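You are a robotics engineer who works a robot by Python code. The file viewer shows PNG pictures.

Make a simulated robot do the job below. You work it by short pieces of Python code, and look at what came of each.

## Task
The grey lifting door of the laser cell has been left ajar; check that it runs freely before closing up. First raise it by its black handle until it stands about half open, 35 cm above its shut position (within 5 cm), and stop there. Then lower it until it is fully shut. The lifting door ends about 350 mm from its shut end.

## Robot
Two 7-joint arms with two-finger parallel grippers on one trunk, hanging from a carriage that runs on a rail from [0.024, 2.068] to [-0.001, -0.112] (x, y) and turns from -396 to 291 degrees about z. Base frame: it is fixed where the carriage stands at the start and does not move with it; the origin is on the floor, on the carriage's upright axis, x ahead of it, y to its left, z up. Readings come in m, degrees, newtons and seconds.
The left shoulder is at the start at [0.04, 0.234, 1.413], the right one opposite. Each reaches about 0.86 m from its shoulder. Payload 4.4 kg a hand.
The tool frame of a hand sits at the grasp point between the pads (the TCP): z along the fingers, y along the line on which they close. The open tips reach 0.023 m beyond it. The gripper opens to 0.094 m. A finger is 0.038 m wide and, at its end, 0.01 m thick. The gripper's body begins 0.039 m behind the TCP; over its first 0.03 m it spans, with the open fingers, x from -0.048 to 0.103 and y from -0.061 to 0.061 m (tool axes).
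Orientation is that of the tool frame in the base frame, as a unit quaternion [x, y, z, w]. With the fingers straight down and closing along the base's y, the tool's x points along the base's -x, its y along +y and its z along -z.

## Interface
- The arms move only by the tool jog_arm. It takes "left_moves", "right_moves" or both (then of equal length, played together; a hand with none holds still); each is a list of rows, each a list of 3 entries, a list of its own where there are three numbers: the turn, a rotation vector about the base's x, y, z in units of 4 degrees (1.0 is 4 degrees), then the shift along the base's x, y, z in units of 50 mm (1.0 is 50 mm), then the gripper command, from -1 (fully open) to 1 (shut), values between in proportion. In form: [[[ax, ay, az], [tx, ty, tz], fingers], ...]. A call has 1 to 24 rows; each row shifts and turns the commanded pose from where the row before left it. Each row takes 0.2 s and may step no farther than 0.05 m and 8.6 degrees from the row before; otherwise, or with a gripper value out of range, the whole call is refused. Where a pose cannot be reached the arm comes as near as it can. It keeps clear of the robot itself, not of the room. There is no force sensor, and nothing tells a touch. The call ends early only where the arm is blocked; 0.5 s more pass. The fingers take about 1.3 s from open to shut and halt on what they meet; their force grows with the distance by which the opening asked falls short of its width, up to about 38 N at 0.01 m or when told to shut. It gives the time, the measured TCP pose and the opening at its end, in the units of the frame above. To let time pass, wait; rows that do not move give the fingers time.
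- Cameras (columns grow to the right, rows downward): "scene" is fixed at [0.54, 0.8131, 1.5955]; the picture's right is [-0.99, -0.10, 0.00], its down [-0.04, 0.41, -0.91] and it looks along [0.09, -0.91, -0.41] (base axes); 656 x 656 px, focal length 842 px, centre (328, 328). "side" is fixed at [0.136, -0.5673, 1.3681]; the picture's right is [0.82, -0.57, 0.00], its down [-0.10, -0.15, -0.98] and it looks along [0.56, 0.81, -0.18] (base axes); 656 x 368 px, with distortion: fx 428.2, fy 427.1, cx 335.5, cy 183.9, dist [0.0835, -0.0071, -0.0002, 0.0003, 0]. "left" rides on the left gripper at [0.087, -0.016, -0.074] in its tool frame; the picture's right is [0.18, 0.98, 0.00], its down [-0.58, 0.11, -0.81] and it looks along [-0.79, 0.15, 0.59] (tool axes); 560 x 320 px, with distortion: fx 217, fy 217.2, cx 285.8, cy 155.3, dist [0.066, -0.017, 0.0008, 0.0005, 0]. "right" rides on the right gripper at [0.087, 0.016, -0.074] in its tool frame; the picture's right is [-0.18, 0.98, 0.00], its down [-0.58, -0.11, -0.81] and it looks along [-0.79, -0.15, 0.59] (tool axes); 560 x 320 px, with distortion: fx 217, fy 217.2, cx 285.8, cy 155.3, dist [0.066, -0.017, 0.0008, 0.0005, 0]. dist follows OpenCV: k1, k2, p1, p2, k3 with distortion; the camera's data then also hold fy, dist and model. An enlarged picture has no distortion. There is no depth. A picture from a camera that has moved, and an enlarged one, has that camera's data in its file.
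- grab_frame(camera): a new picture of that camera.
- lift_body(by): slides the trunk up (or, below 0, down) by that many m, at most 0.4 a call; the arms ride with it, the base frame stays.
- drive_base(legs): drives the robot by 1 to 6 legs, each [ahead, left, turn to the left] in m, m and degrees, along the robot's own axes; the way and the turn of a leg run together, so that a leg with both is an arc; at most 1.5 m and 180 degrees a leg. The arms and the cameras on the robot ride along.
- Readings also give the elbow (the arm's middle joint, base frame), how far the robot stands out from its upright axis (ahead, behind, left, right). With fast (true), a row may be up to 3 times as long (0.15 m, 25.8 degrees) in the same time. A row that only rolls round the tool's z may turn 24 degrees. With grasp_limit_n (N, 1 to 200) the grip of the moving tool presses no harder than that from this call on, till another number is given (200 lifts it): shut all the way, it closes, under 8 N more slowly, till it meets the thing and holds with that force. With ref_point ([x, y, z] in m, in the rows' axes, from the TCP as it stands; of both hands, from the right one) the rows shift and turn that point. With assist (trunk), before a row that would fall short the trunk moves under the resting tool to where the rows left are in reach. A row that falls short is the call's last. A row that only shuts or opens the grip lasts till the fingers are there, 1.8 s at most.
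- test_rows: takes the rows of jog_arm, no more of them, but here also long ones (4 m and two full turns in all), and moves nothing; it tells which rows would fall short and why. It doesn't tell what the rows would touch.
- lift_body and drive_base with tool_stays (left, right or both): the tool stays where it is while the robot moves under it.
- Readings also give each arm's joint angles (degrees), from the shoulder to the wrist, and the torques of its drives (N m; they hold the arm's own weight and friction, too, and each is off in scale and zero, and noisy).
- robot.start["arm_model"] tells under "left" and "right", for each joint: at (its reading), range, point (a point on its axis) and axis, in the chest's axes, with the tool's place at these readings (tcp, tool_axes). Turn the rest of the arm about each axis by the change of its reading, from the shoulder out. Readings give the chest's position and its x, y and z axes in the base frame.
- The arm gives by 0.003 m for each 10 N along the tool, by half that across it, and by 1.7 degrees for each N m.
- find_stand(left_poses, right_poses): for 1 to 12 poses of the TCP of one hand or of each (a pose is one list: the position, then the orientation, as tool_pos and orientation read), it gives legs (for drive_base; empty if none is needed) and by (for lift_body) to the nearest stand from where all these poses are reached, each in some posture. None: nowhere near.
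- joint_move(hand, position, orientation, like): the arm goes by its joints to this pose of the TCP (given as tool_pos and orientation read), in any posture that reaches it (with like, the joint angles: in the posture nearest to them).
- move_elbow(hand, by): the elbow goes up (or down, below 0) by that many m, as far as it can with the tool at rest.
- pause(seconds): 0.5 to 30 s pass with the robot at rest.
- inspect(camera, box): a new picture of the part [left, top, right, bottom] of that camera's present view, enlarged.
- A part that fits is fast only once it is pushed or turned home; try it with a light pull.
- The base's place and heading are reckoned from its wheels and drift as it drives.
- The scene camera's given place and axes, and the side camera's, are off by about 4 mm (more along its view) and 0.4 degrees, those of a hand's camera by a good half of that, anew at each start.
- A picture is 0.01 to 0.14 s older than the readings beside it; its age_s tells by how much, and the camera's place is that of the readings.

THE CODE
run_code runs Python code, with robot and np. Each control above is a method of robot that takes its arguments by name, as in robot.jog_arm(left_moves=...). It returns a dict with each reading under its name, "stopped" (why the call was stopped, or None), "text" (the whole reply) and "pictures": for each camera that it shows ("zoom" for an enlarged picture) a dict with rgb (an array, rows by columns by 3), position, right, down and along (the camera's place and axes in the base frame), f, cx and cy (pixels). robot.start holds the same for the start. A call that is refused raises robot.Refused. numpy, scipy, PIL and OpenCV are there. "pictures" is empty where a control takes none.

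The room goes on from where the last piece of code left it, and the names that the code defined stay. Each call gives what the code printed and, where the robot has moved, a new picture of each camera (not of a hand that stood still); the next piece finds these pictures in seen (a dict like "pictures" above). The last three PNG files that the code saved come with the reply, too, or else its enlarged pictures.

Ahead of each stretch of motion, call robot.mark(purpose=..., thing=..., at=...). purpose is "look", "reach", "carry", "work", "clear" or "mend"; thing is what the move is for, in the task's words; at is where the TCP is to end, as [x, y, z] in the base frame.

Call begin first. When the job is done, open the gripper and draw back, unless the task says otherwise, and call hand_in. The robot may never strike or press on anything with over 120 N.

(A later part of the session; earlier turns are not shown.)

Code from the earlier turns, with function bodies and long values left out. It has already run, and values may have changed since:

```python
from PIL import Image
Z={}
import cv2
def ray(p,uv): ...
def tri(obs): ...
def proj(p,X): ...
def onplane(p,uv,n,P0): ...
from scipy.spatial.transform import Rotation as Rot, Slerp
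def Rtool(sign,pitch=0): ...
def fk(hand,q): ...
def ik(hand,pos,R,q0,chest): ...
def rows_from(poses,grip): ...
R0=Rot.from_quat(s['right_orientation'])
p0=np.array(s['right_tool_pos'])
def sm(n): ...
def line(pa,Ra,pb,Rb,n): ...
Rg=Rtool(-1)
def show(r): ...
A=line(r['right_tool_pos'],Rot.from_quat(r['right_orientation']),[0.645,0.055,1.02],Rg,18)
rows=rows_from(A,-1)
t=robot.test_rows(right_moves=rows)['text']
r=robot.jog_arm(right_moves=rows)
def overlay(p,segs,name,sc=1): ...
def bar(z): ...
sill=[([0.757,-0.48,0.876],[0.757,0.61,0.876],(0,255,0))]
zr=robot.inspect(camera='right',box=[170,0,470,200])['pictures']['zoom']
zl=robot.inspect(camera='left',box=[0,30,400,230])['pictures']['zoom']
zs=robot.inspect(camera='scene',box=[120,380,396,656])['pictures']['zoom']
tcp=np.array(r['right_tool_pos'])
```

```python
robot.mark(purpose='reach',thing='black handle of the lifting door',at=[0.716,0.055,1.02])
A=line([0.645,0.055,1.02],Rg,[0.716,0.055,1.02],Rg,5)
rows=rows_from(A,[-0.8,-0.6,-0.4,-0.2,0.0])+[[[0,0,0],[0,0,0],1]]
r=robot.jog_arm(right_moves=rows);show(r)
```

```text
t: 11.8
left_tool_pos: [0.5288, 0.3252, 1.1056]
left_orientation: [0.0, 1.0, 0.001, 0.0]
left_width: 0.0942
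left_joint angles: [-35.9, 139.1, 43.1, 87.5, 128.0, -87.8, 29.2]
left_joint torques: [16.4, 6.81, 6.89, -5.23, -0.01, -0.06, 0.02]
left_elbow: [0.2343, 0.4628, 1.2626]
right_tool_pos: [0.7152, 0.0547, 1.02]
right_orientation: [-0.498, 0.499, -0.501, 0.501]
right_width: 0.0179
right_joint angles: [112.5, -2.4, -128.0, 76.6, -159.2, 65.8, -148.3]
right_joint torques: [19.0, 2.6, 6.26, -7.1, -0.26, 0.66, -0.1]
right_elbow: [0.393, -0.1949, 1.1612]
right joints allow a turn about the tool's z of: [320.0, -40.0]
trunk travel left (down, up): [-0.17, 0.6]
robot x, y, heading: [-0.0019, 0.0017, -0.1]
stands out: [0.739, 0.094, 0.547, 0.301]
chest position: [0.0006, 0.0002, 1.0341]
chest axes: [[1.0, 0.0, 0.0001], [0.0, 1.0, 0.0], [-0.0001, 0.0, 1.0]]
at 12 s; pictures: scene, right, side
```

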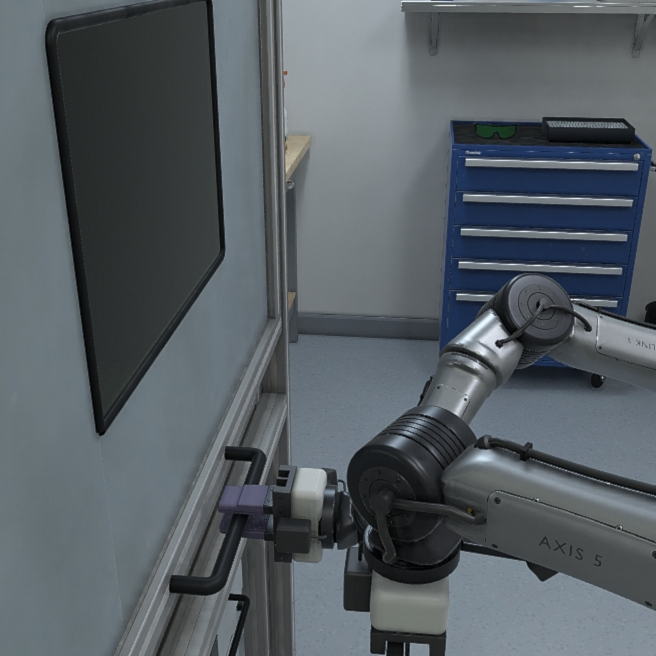

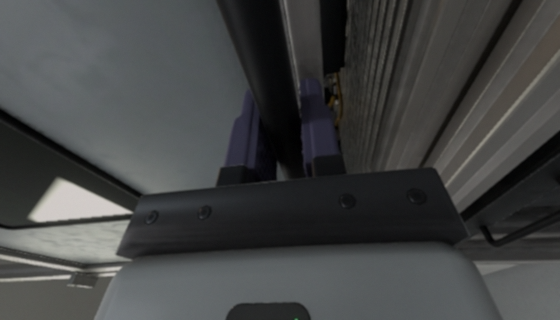

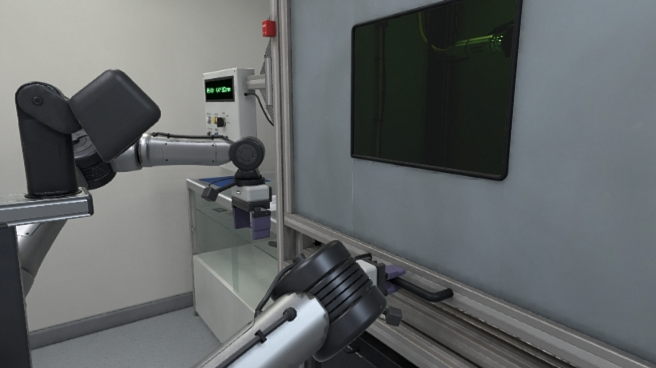

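```python
A=line([0.716,0.055,1.02],Rg,[0.716,0.055,1.25],Rg,16)
rows=rows_from(A,1)
t=robot.test_rows(right_moves=rows)['text'];print(t)
assert 'every row is in reach' in t
robot.mark(purpose='work',thing='lifting door, raised by its black handle to half open',at=[0.716,0.055,1.25])
r=robot.jog_arm(right_moves=rows);show(r)
```

```text
every row is in reach
t: 15.3
left_tool_pos: [0.5287, 0.3251, 1.1058]
left_orientation: [0.0, 1.0, 0.001, 0.0]
left_width: 0.0942
left_joint angles: [-35.8, 139.2, 43.1, 87.4, 128.0, -87.9, 29.2]
left_joint torques: [16.27, 6.63, 6.87, -5.31, 0.01, -0.08, 0.0]
left_elbow: [0.2343, 0.4628, 1.2626]
right_tool_pos: [0.7152, 0.0535, 1.2467]
right_orientation: [-0.502, 0.503, -0.498, 0.497]
right_width: 0.0177
right_joint angles: [130.1, -3.0, -122.5, 63.8, -133.6, 51.9, -172.3]
right_joint torques: [26.07, 4.27, 10.26, -12.8, -1.46, 0.02, -0.12]
right_elbow: [0.3335, -0.19, 1.2572]
right joints allow a turn about the tool's z of: [360.0, -10.0]
trunk travel left (down, up): [-0.17, 0.6]
robot x, y, heading: [-0.0019, 0.0017, -0.1]
stands out: [0.739, 0.094, 0.547, 0.3]
chest position: [-0.0007, 0.0, 1.0333]
chest axes: [[1.0, -0.0001, -0.0005], [0.0001, 1.0, -0.0006], [0.0005, 0.0006, 1.0]]
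at 15 s; pictures: scene, right, side
```

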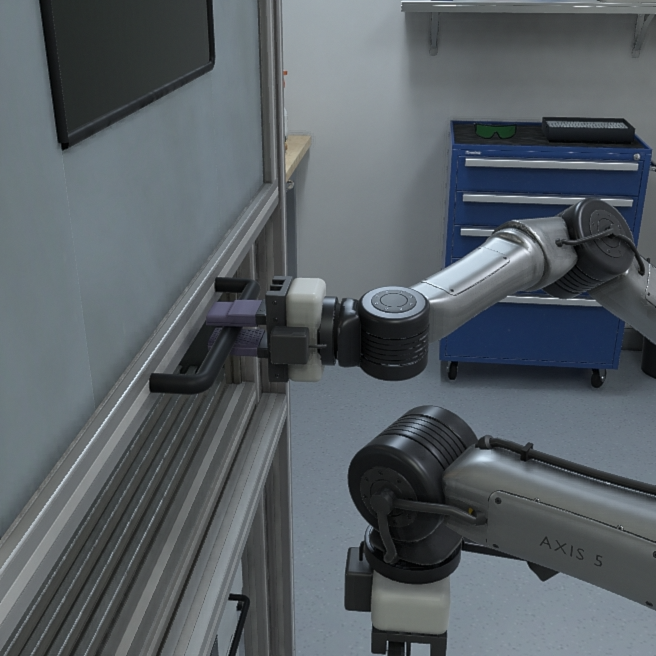

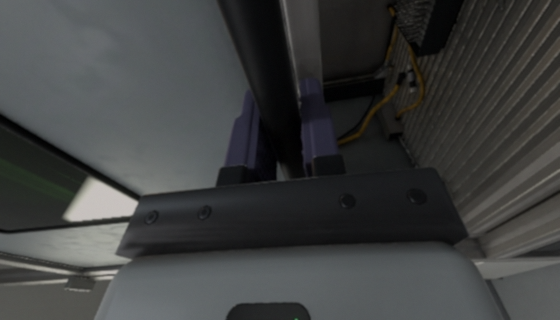

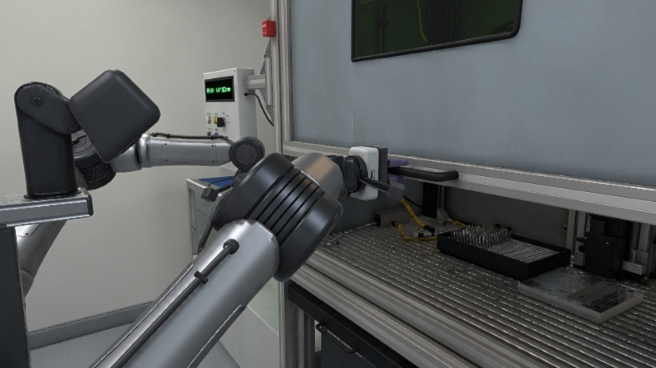

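```python
r=robot.pause(seconds=2.0);print(r['t'],r['right_tool_pos'],r['right_width'])
za=robot.inspect(camera='scene',box=[130,170,390,430])['pictures']['zoom']
zb=robot.inspect(camera='side',box=[330,130,530,230])['pictures']['zoom']
zc=robot.inspect(camera='side',box=[250,120,400,300])['pictures']['zoom']
rail=[([0.7595,-0.48,0.998+0.227],[0.7595,0.61,0.998+0.227],(0,255,255))]
overlay(za,bar(1.247)+sill+rail,'a.png',1);overlay(zb,bar(1.247)+sill+rail,'b.png',1);overlay(zc,bar(1.247)+sill+rail,'c.png',2)
```

```text
17.3 [0.7152, 0.0535, 1.2468] 0.0176
at 17 s; pictures: scene, side, a.png, b.png, c.png
```

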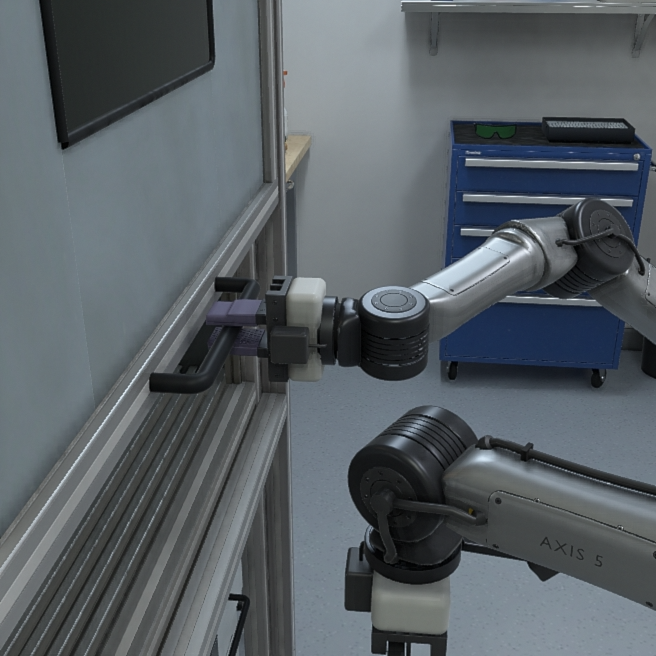

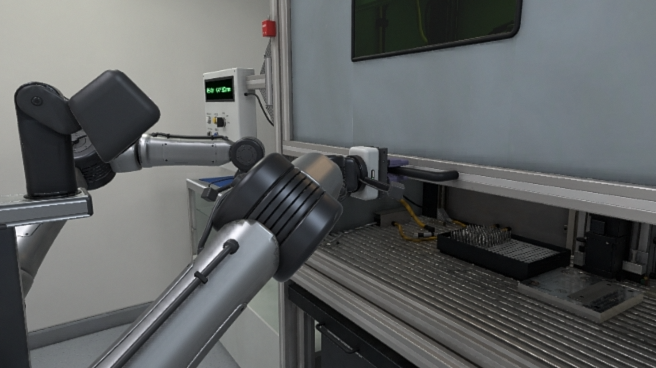

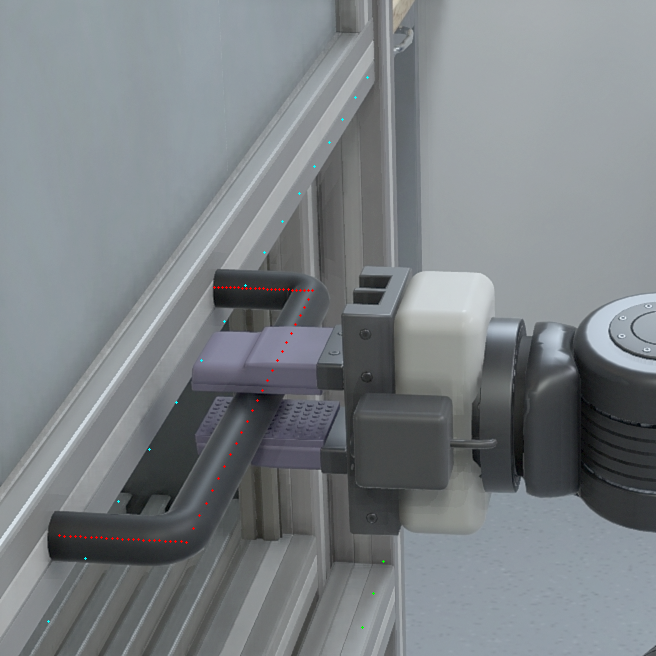

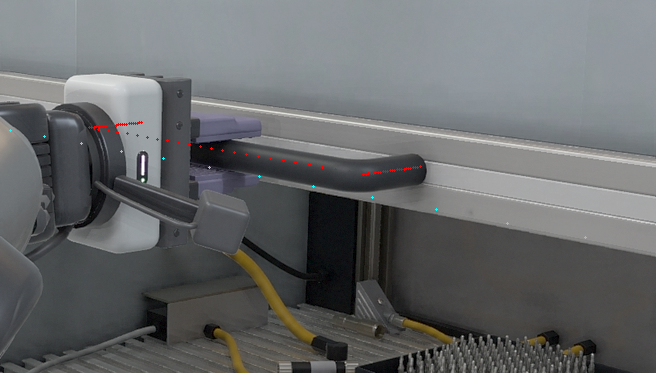

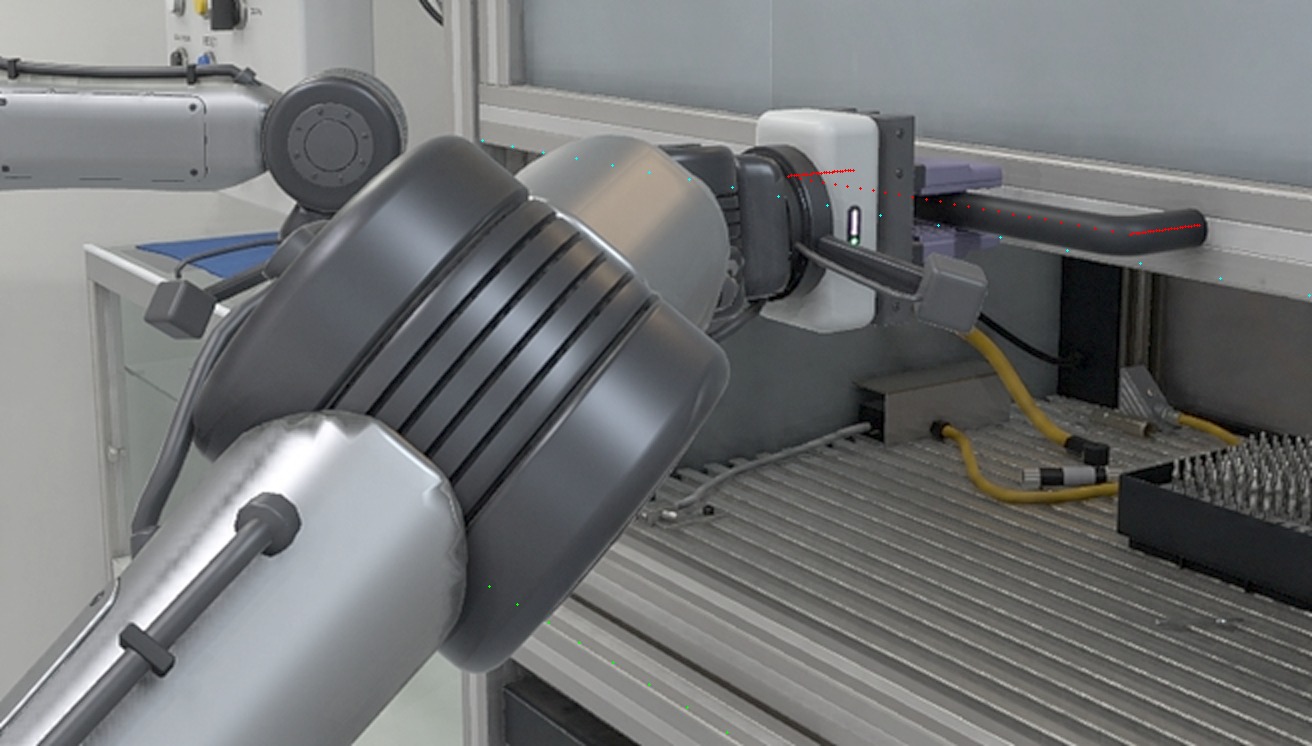

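```python
v=np.array([4,11,18,22,24,24,24,24,24,24,24,24,23,20,17,13,10,7,5,4,3,2,2],float)
v*=0.353/v.sum()
rows=[[[0,0,0],[0,0,float(-d/0.05)],1] for d in v]
t=robot.test_rows(right_moves=rows)['text'];print(t)
assert 'every row is in reach' in t
robot.mark(purpose='work',thing='lifting door, lowered until fully shut',at=[0.716,0.055,0.897])
r=robot.jog_arm(right_moves=rows);show(r)
za=robot.inspect(camera='scene',box=[215,340,335,460])['pictures']['zoom']
zb=robot.inspect(camera='side',box=[400,280,560,368])['pictures']['zoom']
zc=robot.inspect(camera='side',box=[270,230,350,300])['pictures']['zoom']
```

```text
every row is in reach
t: 22.3
left_tool_pos: [0.5292, 0.3253, 1.1062]
left_orientation: [0.0, 1.0, 0.001, 0.0]
left_width: 0.0942
left_joint angles: [-35.7, 139.3, 43.3, 87.0, 128.2, -88.3, 29.0]
left_joint torques: [15.98, 6.73, 6.91, -5.23, -0.01, -0.07, 0.01]
left_elbow: [0.2293, 0.4608, 1.2581]
right_tool_pos: [0.7152, 0.0541, 0.9054]
right_orientation: [0.494, -0.496, 0.506, -0.504]
right_width: 0.0177
right_joint angles: [104.2, -8.3, -138.7, 72.1, -163.9, 68.7, -135.8]
right_joint torques: [13.05, 1.35, 2.82, -4.21, 0.58, -1.04, 0.01]
right_elbow: [0.4012, -0.1589, 1.0958]
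right joints allow a turn about the tool's z of: [300.0, -40.0]
trunk travel left (down, up): [-0.17, 0.6]
robot x, y, heading: [-0.0019, 0.0017, -0.1]
stands out: [0.739, 0.094, 0.546, 0.3]
chest position: [-0.0002, -0.0003, 1.0296]
chest axes: [[1.0, 0.0, -0.0001], [0.0, 1.0, -0.0004], [0.0001, 0.0004, 1.0]]
at 22 s; pictures: scene, right, side, 046_zoom.png, 047_zoom.png, 048_zoom.png
```

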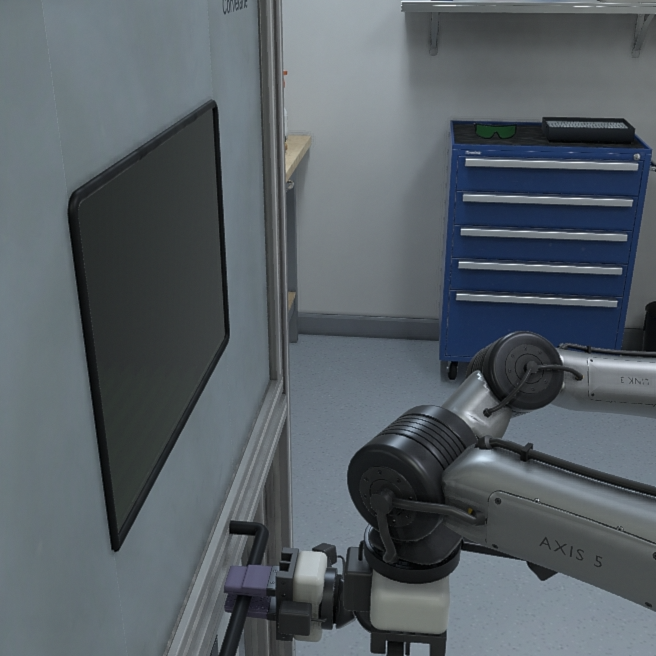

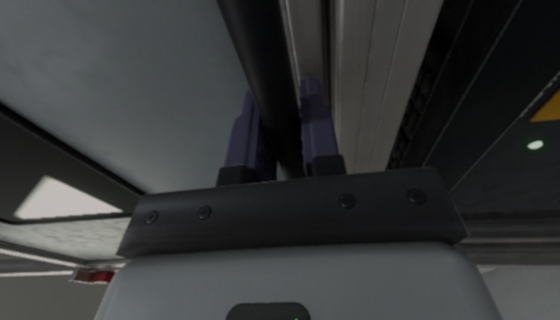

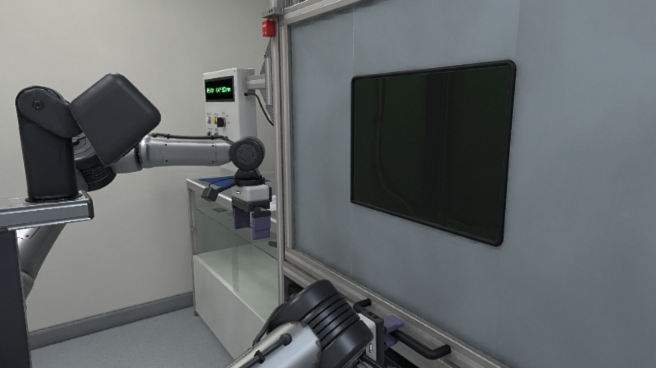

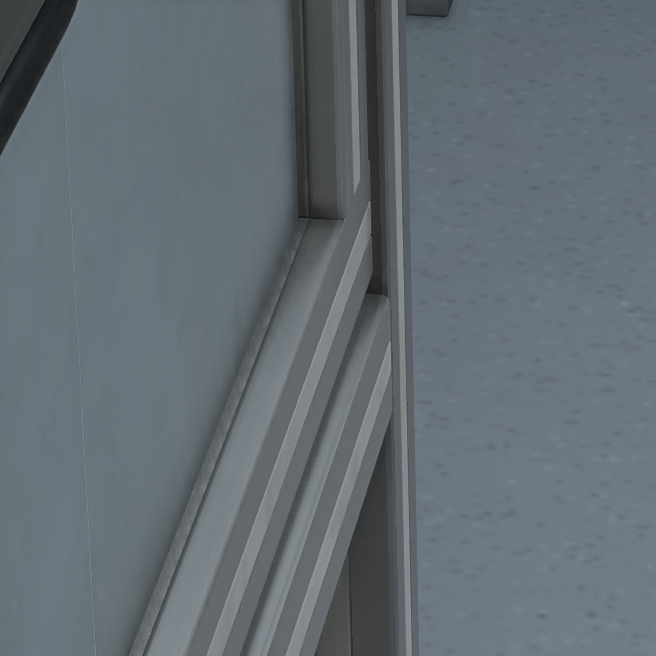

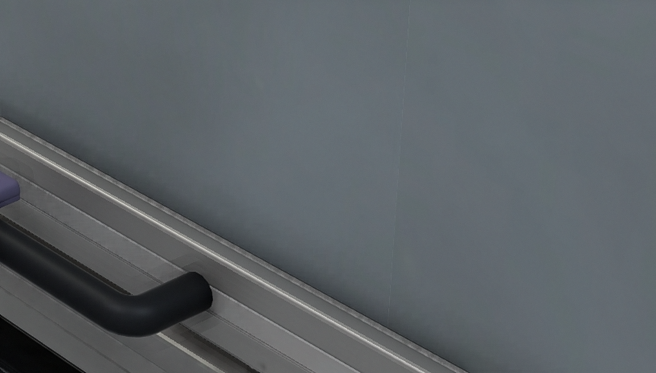

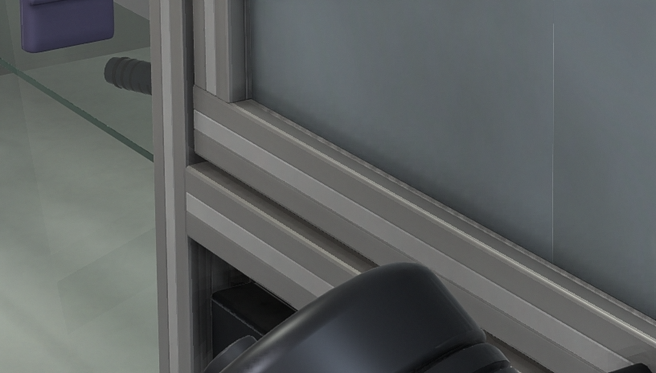

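```python
zr=robot.inspect(camera='right',box=[270,0,430,100])['pictures']['zoom']
zl=robot.inspect(camera='left',box=[200,90,370,190])['pictures']['zoom']
ze=robot.inspect(camera='side',box=[275,250,325,290])['pictures']['zoom']
for n,z in(('r',zr),('l',zl),('e',ze)):
    overlay(z,[],n+'.png',2);print(n,{a:(b if a!='rgb' else b.shape) for a,b in z.items()})
def jac(q):
    q=np.array(q,float);p,R,_=fk('right',q);J=[]
    for i in range(7):
        d=q.copy();d[i]+=0.01;p2,R2,_=fk('right',d)
        J.append(np.r_[p2-p,Rot.from_matrix(R2@R.T).as_rotvec()]/np.radians(0.01))
    return np.array(J).T
for q,tq in(([116.6,-0.2,-126.1,92.8,-158.4,77.5,-145.6],[17.82,3.83,7.51,-7.54,-0.39,0.79,-0.03]),([112.5,-2.4,-128.0,76.6,-159.2,65.8,-148.3],[19.0,2.6,6.26,-7.1,-0.26,0.66,-0.1]),([130.1,-3.0,-122.5,63.8,-133.6,51.9,-172.3],[26.07,4.27,10.26,-12.8,-1.46,0.02,-0.12]),(r['right_joint angles'],r['right_joint torques'])):
    print(jac(q)[2].round(3),tq,fk('right',q)[0])
```

```text
r {'position': array([ 0.641 , -0.0332,  0.8888]), 'right': array([ 0.0211,  0.1834, -0.9828]), 'down': array([-0.8047,  0.5865,  0.0921]), 'along': array([0.5933, 0.7889, 0.16  ]), 'f': 709.2, 'cx': 76.5, 'cy': 494.0, 'age_s': 0.078, 'rgb': (318, 560, 3)}
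l {'position': array([0.4421, 0.309 , 1.1798]), 'right': array([-0.1844,  0.9829, -0.0005]), 'down': array([0.5818, 0.1096, 0.8059]), 'along': array([ 0.7921,  0.1484, -0.5921]), 'f': 693.7, 'cx': 282.6, 'cy': 207.5, 'age_s': 0.087, 'rgb': (318, 560, 3)}
e {'position': array([ 0.136 , -0.5673,  1.3681]), 'right': array([ 0.8201, -0.5722,  0.    ]), 'down': array([-0.1014, -0.1454, -0.9842]), 'along': array([ 0.5631,  0.8071, -0.1773]), 'f': 4015.2, 'cx': 659.4, 'cy': -619.6, 'age_s': 0.072, 'rgb': (373, 656, 3)}
[ 0.604  0.13   0.258 -0.25  -0.131  0.091  0.   ] [17.82, 3.83, 7.51, -7.54, -0.39, 0.79, -0.03] [ 0.644   0.0565 -0.0137]
[ 0.675  0.11   0.238 -0.279 -0.126  0.085  0.   ] [19.0, 2.6, 6.26, -7.1, -0.26, 0.66, -0.1] [ 0.7152  0.0537 -0.0138]
[ 0.676  0.186  0.186 -0.341 -0.126  0.022  0.   ] [26.07, 4.27, 10.26, -12.8, -1.46, 0.02, -0.12] [0.7159 0.0547 0.2143]
[ 0.676  0.071  0.179 -0.29  -0.108  0.113  0.   ] [13.05, 1.35, 2.82, -4.21, 0.58, -1.04, 0.01] [ 0.7161  0.0538 -0.1231]
at 22 s; pictures: r.png, l.png, e.png
```

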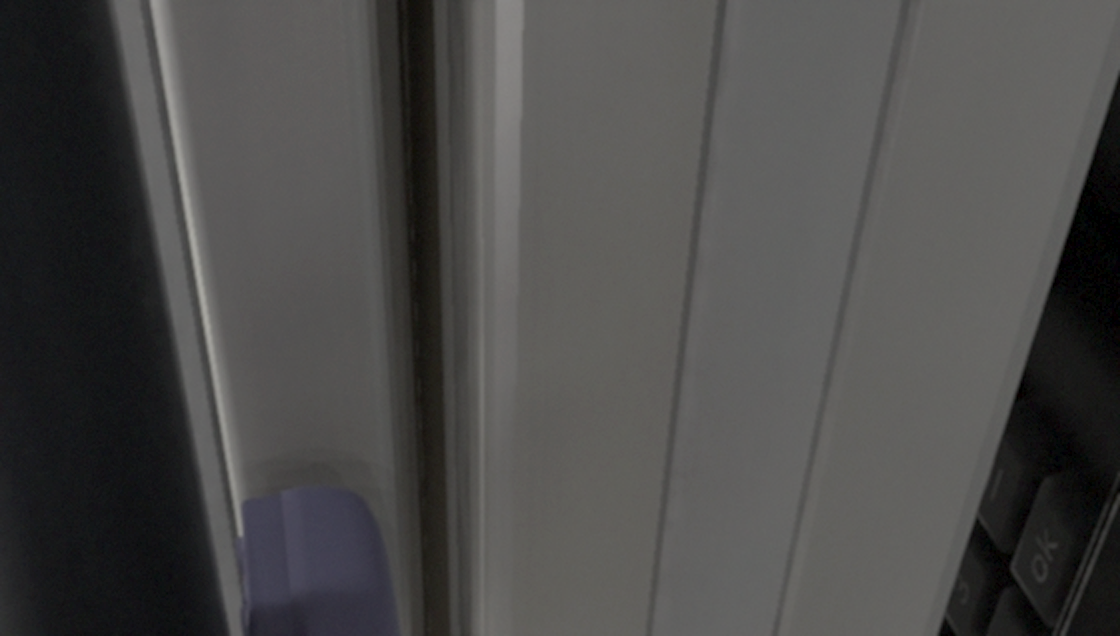

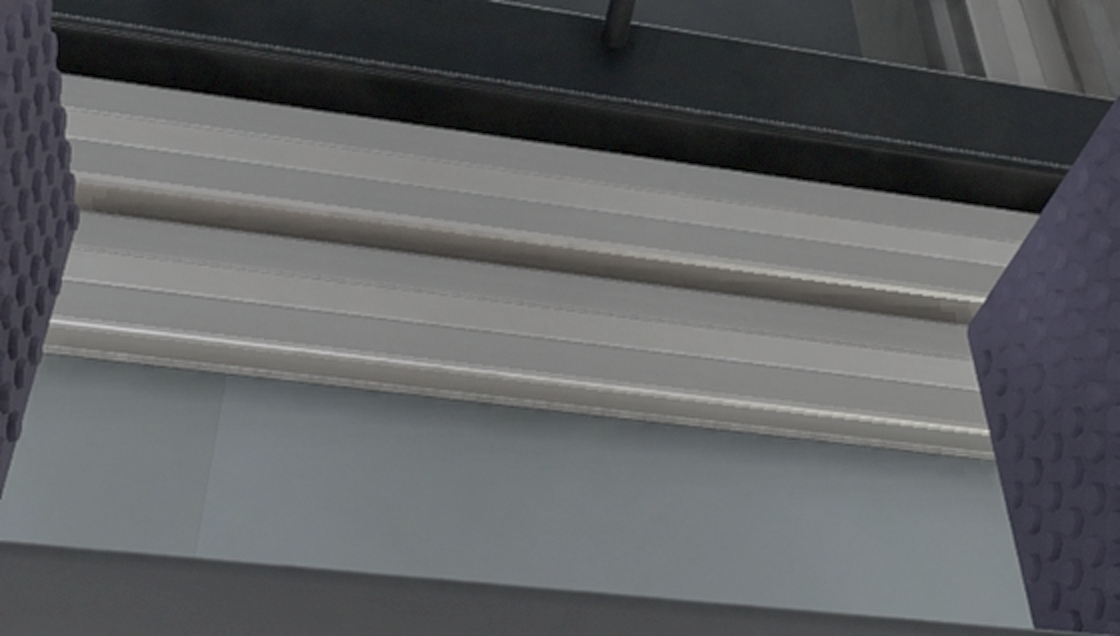

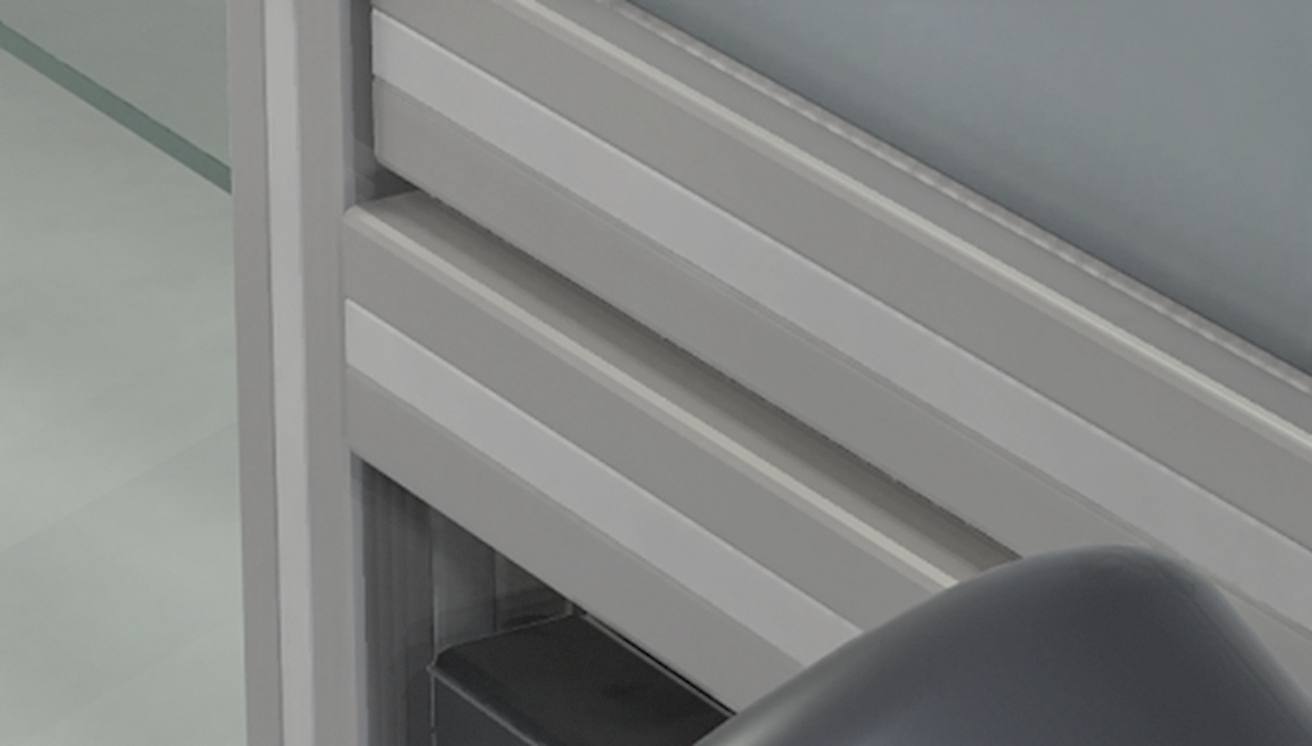

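```python
rows=[[[0,0,0],[0,0,-d/0.05],1] for d in (0.002,0.002,0.002,0.001)]
t=robot.test_rows(right_moves=rows)['text'];print(t)
if 'every row is in reach' in t:
    robot.mark(purpose='work',thing='lifting door, lowered until fully shut',at=[0.716,0.055,0.898])
    r=robot.jog_arm(right_moves=rows);show(r)
    ze2=robot.inspect(camera='side',box=[275,250,325,290])['pictures']['zoom']
    zr2=robot.inspect(camera='right',box=[270,0,430,100])['pictures']['zoom']
    overlay(ze2,[],'e2.png',2);overlay(zr2,[],'r2.png',2)
```

```text
every row is in reach
t: 23.4
left_tool_pos: [0.5303, 0.3256, 1.1066]
left_orientation: [0.0, 1.0, 0.001, 0.0]
left_width: 0.0942
left_joint angles: [-35.8, 139.2, 43.2, 87.4, 128.0, -87.9, 29.2]
left_joint torques: [16.2, 6.65, 6.85, -5.12, -0.01, -0.07, 0.01]
left_elbow: [0.2337, 0.4616, 1.2597]
right_tool_pos: [0.7158, 0.0528, 0.9006]
right_orientation: [0.494, -0.496, 0.506, -0.504]
right_width: 0.0177
right_joint angles: [103.5, -8.9, -139.7, 71.8, -164.0, 68.8, -134.7]
right_joint torques: [10.94, 1.79, 2.14, -2.63, 0.94, -1.37, -0.03]
right_elbow: [0.4, -0.1569, 1.0945]
right joints allow a turn about the tool's z of: [300.0, -40.0]
trunk travel left (down, up): [-0.17, 0.6]
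robot x, y, heading: [-0.0019, 0.0017, -0.1]
stands out: [0.739, 0.094, 0.547, 0.3]
chest position: [0.0001, -0.0, 1.0338]
chest axes: [[1.0, 0.0001, 0.0004], [-0.0001, 1.0, -0.0002], [-0.0004, 0.0002, 1.0]]
at 23 s; pictures: scene, right, side, e2.png, r2.png
```

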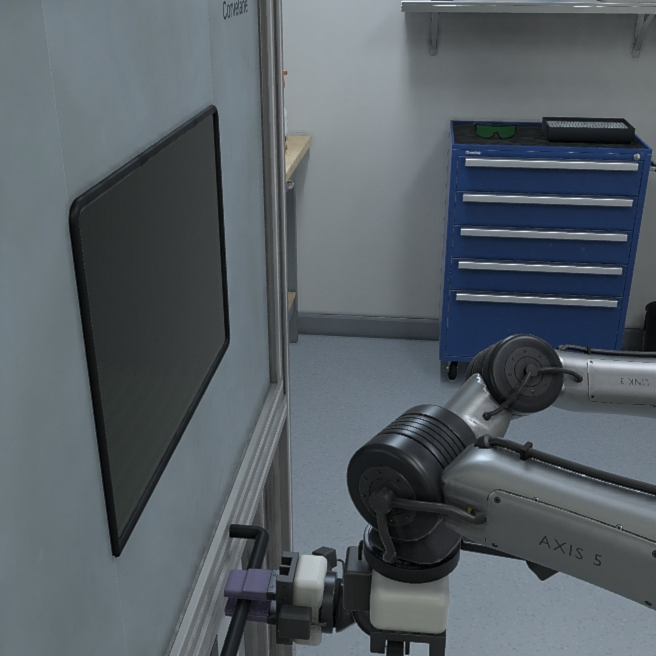

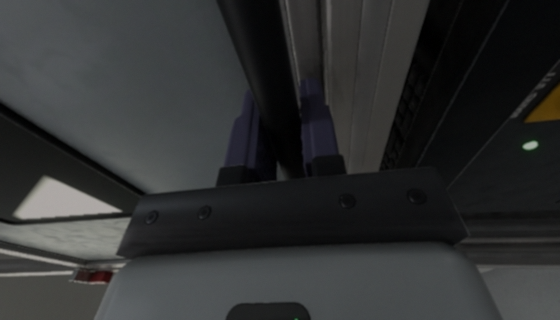

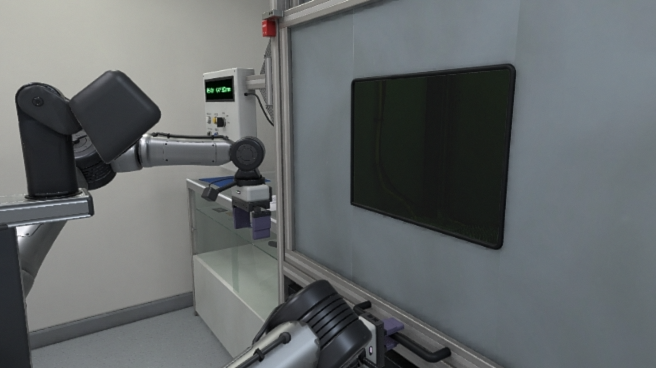

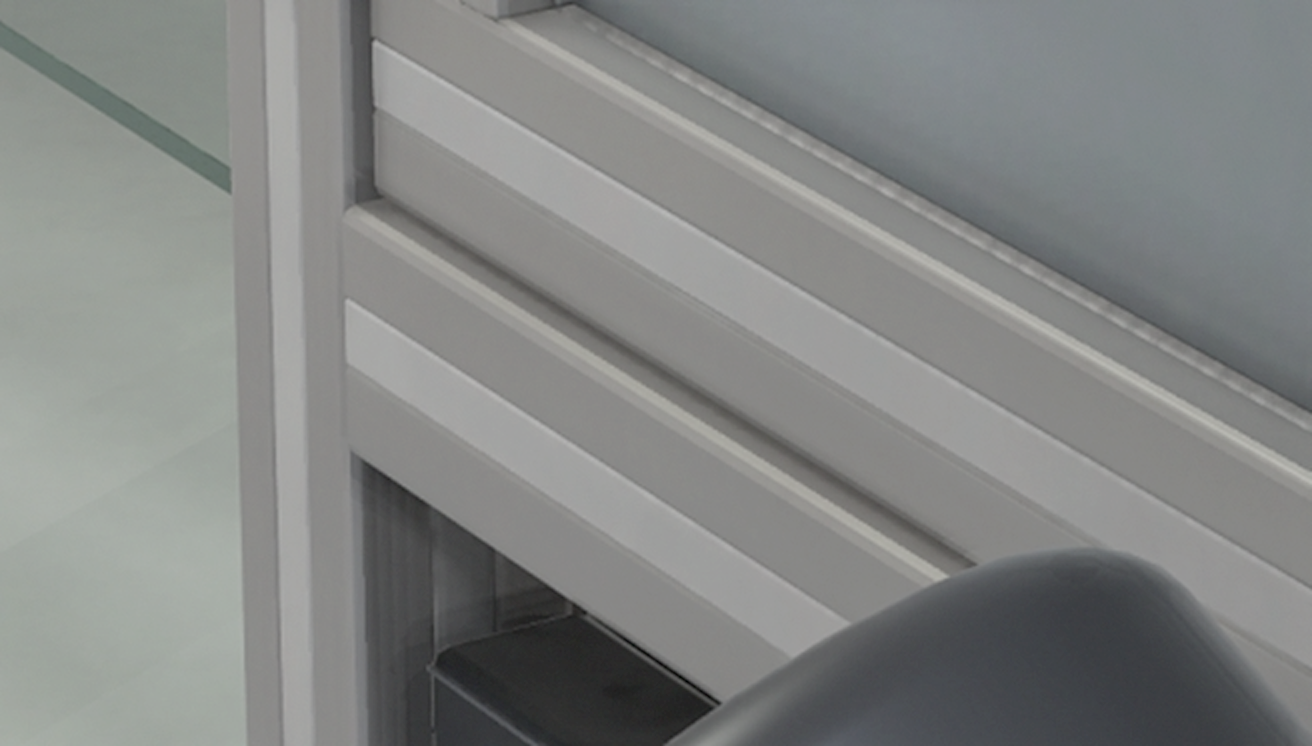

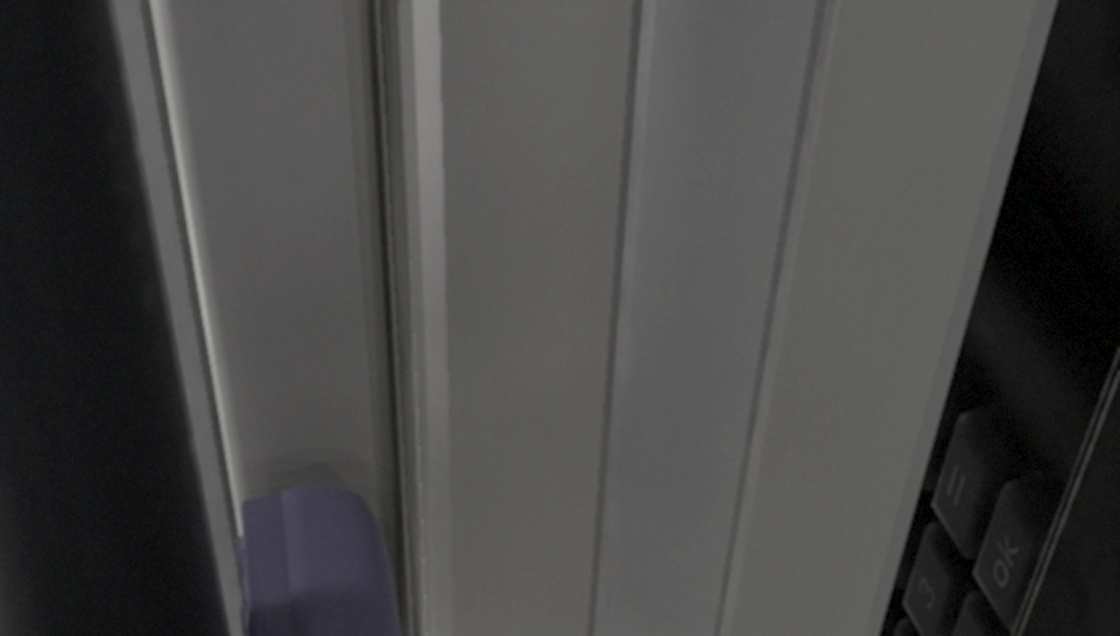

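```python
A=line([0.716,0.055,0.898],Rg,[0.596,0.055,0.904],Rg,7)
rows=[[[0,0,0],[0,0,0],-0.1]]+rows_from(A,[-0.3,-0.6,-0.9,-1,-1,-1,-1])
t=robot.test_rows(right_moves=rows)['text'];print(t)
assert 'every row is in reach' in t
robot.mark(purpose='clear',thing='black handle of the lifting door',at=[0.596,0.055,0.904])
r=robot.jog_arm(right_moves=rows);show(r)
ze3=robot.inspect(camera='side',box=[275,250,325,290])['pictures']['zoom']
zr3=robot.inspect(camera='right',box=[170,0,470,200])['pictures']['zoom']
zs3=robot.inspect(camera='scene',box=[160,370,446,656])['pictures']['zoom']
overlay(ze3,[],'e3.png',2);overlay(zr3,bar(0.9),'r3.png',2);overlay(zs3,bar(0.9),'s3.png',1)
```

```text
every row is in reach
t: 26.0
left_tool_pos: [0.5299, 0.3258, 1.1068]
left_orientation: [0.0, 1.0, 0.001, 0.0]
left_width: 0.0942
left_joint angles: [-35.8, 139.2, 43.2, 87.3, 128.1, -88.0, 29.1]
left_joint torques: [16.58, 6.9, 6.91, -5.07, -0.03, -0.04, 0.02]
left_elbow: [0.2316, 0.4655, 1.2583]
right_tool_pos: [0.5969, 0.0546, 0.8952]
right_orientation: [-0.501, 0.498, -0.5, 0.501]
right_width: 0.0936
right_joint angles: [110.3, -8.1, -137.6, 98.2, -160.8, 88.2, -130.0]
right_joint torques: [17.38, 2.35, 5.97, -5.96, -0.19, 1.12, -0.08]
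right_elbow: [0.3946, -0.1623, 1.1391]
right joints allow a turn about the tool's z of: [300.0, -50.0]
trunk travel left (down, up): [-0.17, 0.6]
robot x, y, heading: [-0.0019, 0.0017, -0.1]
stands out: [0.618, 0.094, 0.547, 0.299]
chest position: [-0.0003, 0.0001, 1.0336]
chest axes: [[1.0, 0.0, 0.0], [0.0, 1.0, 0.0], [0.0, 0.0, 1.0]]
at 26 s; pictures: scene, right, side, e3.png, r3.png, s3.png
```

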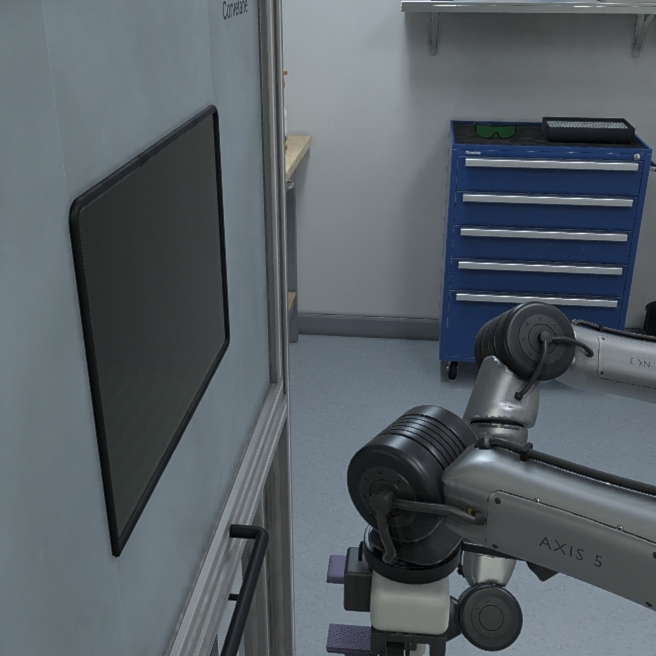

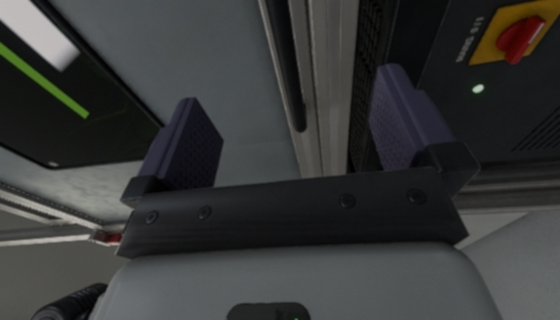

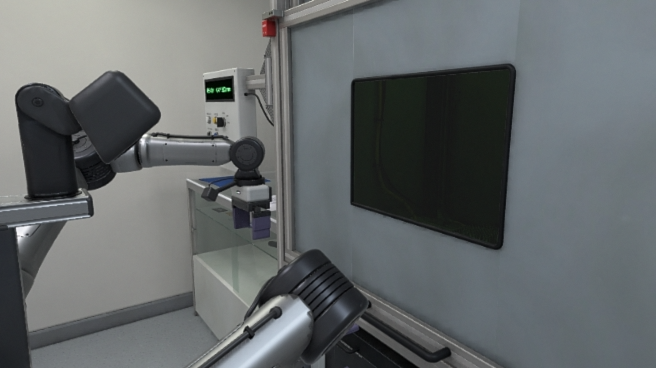

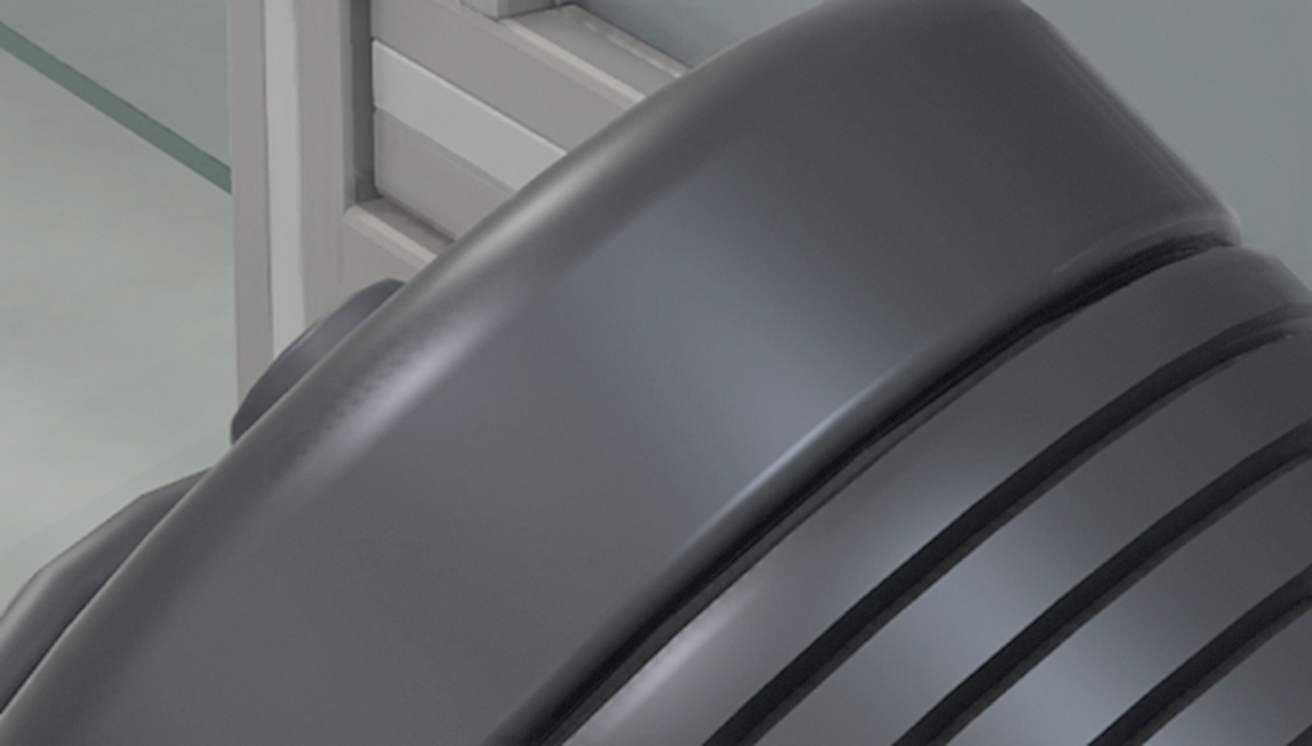

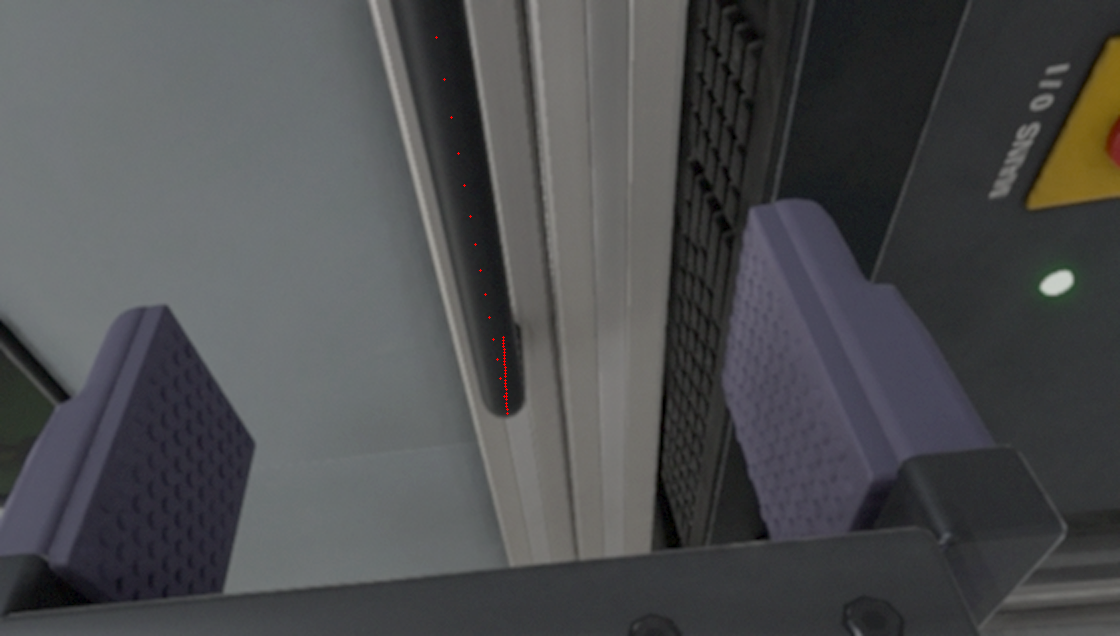

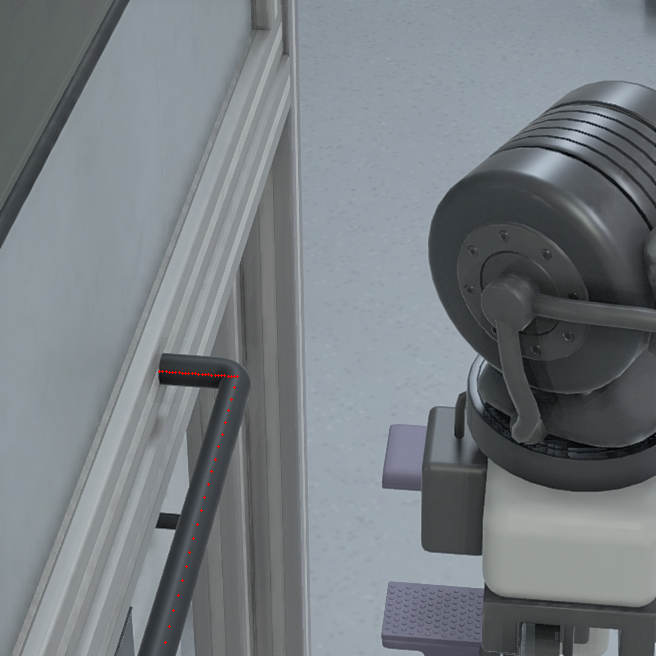

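Request:
hand_in()

```text
Handed in.
```

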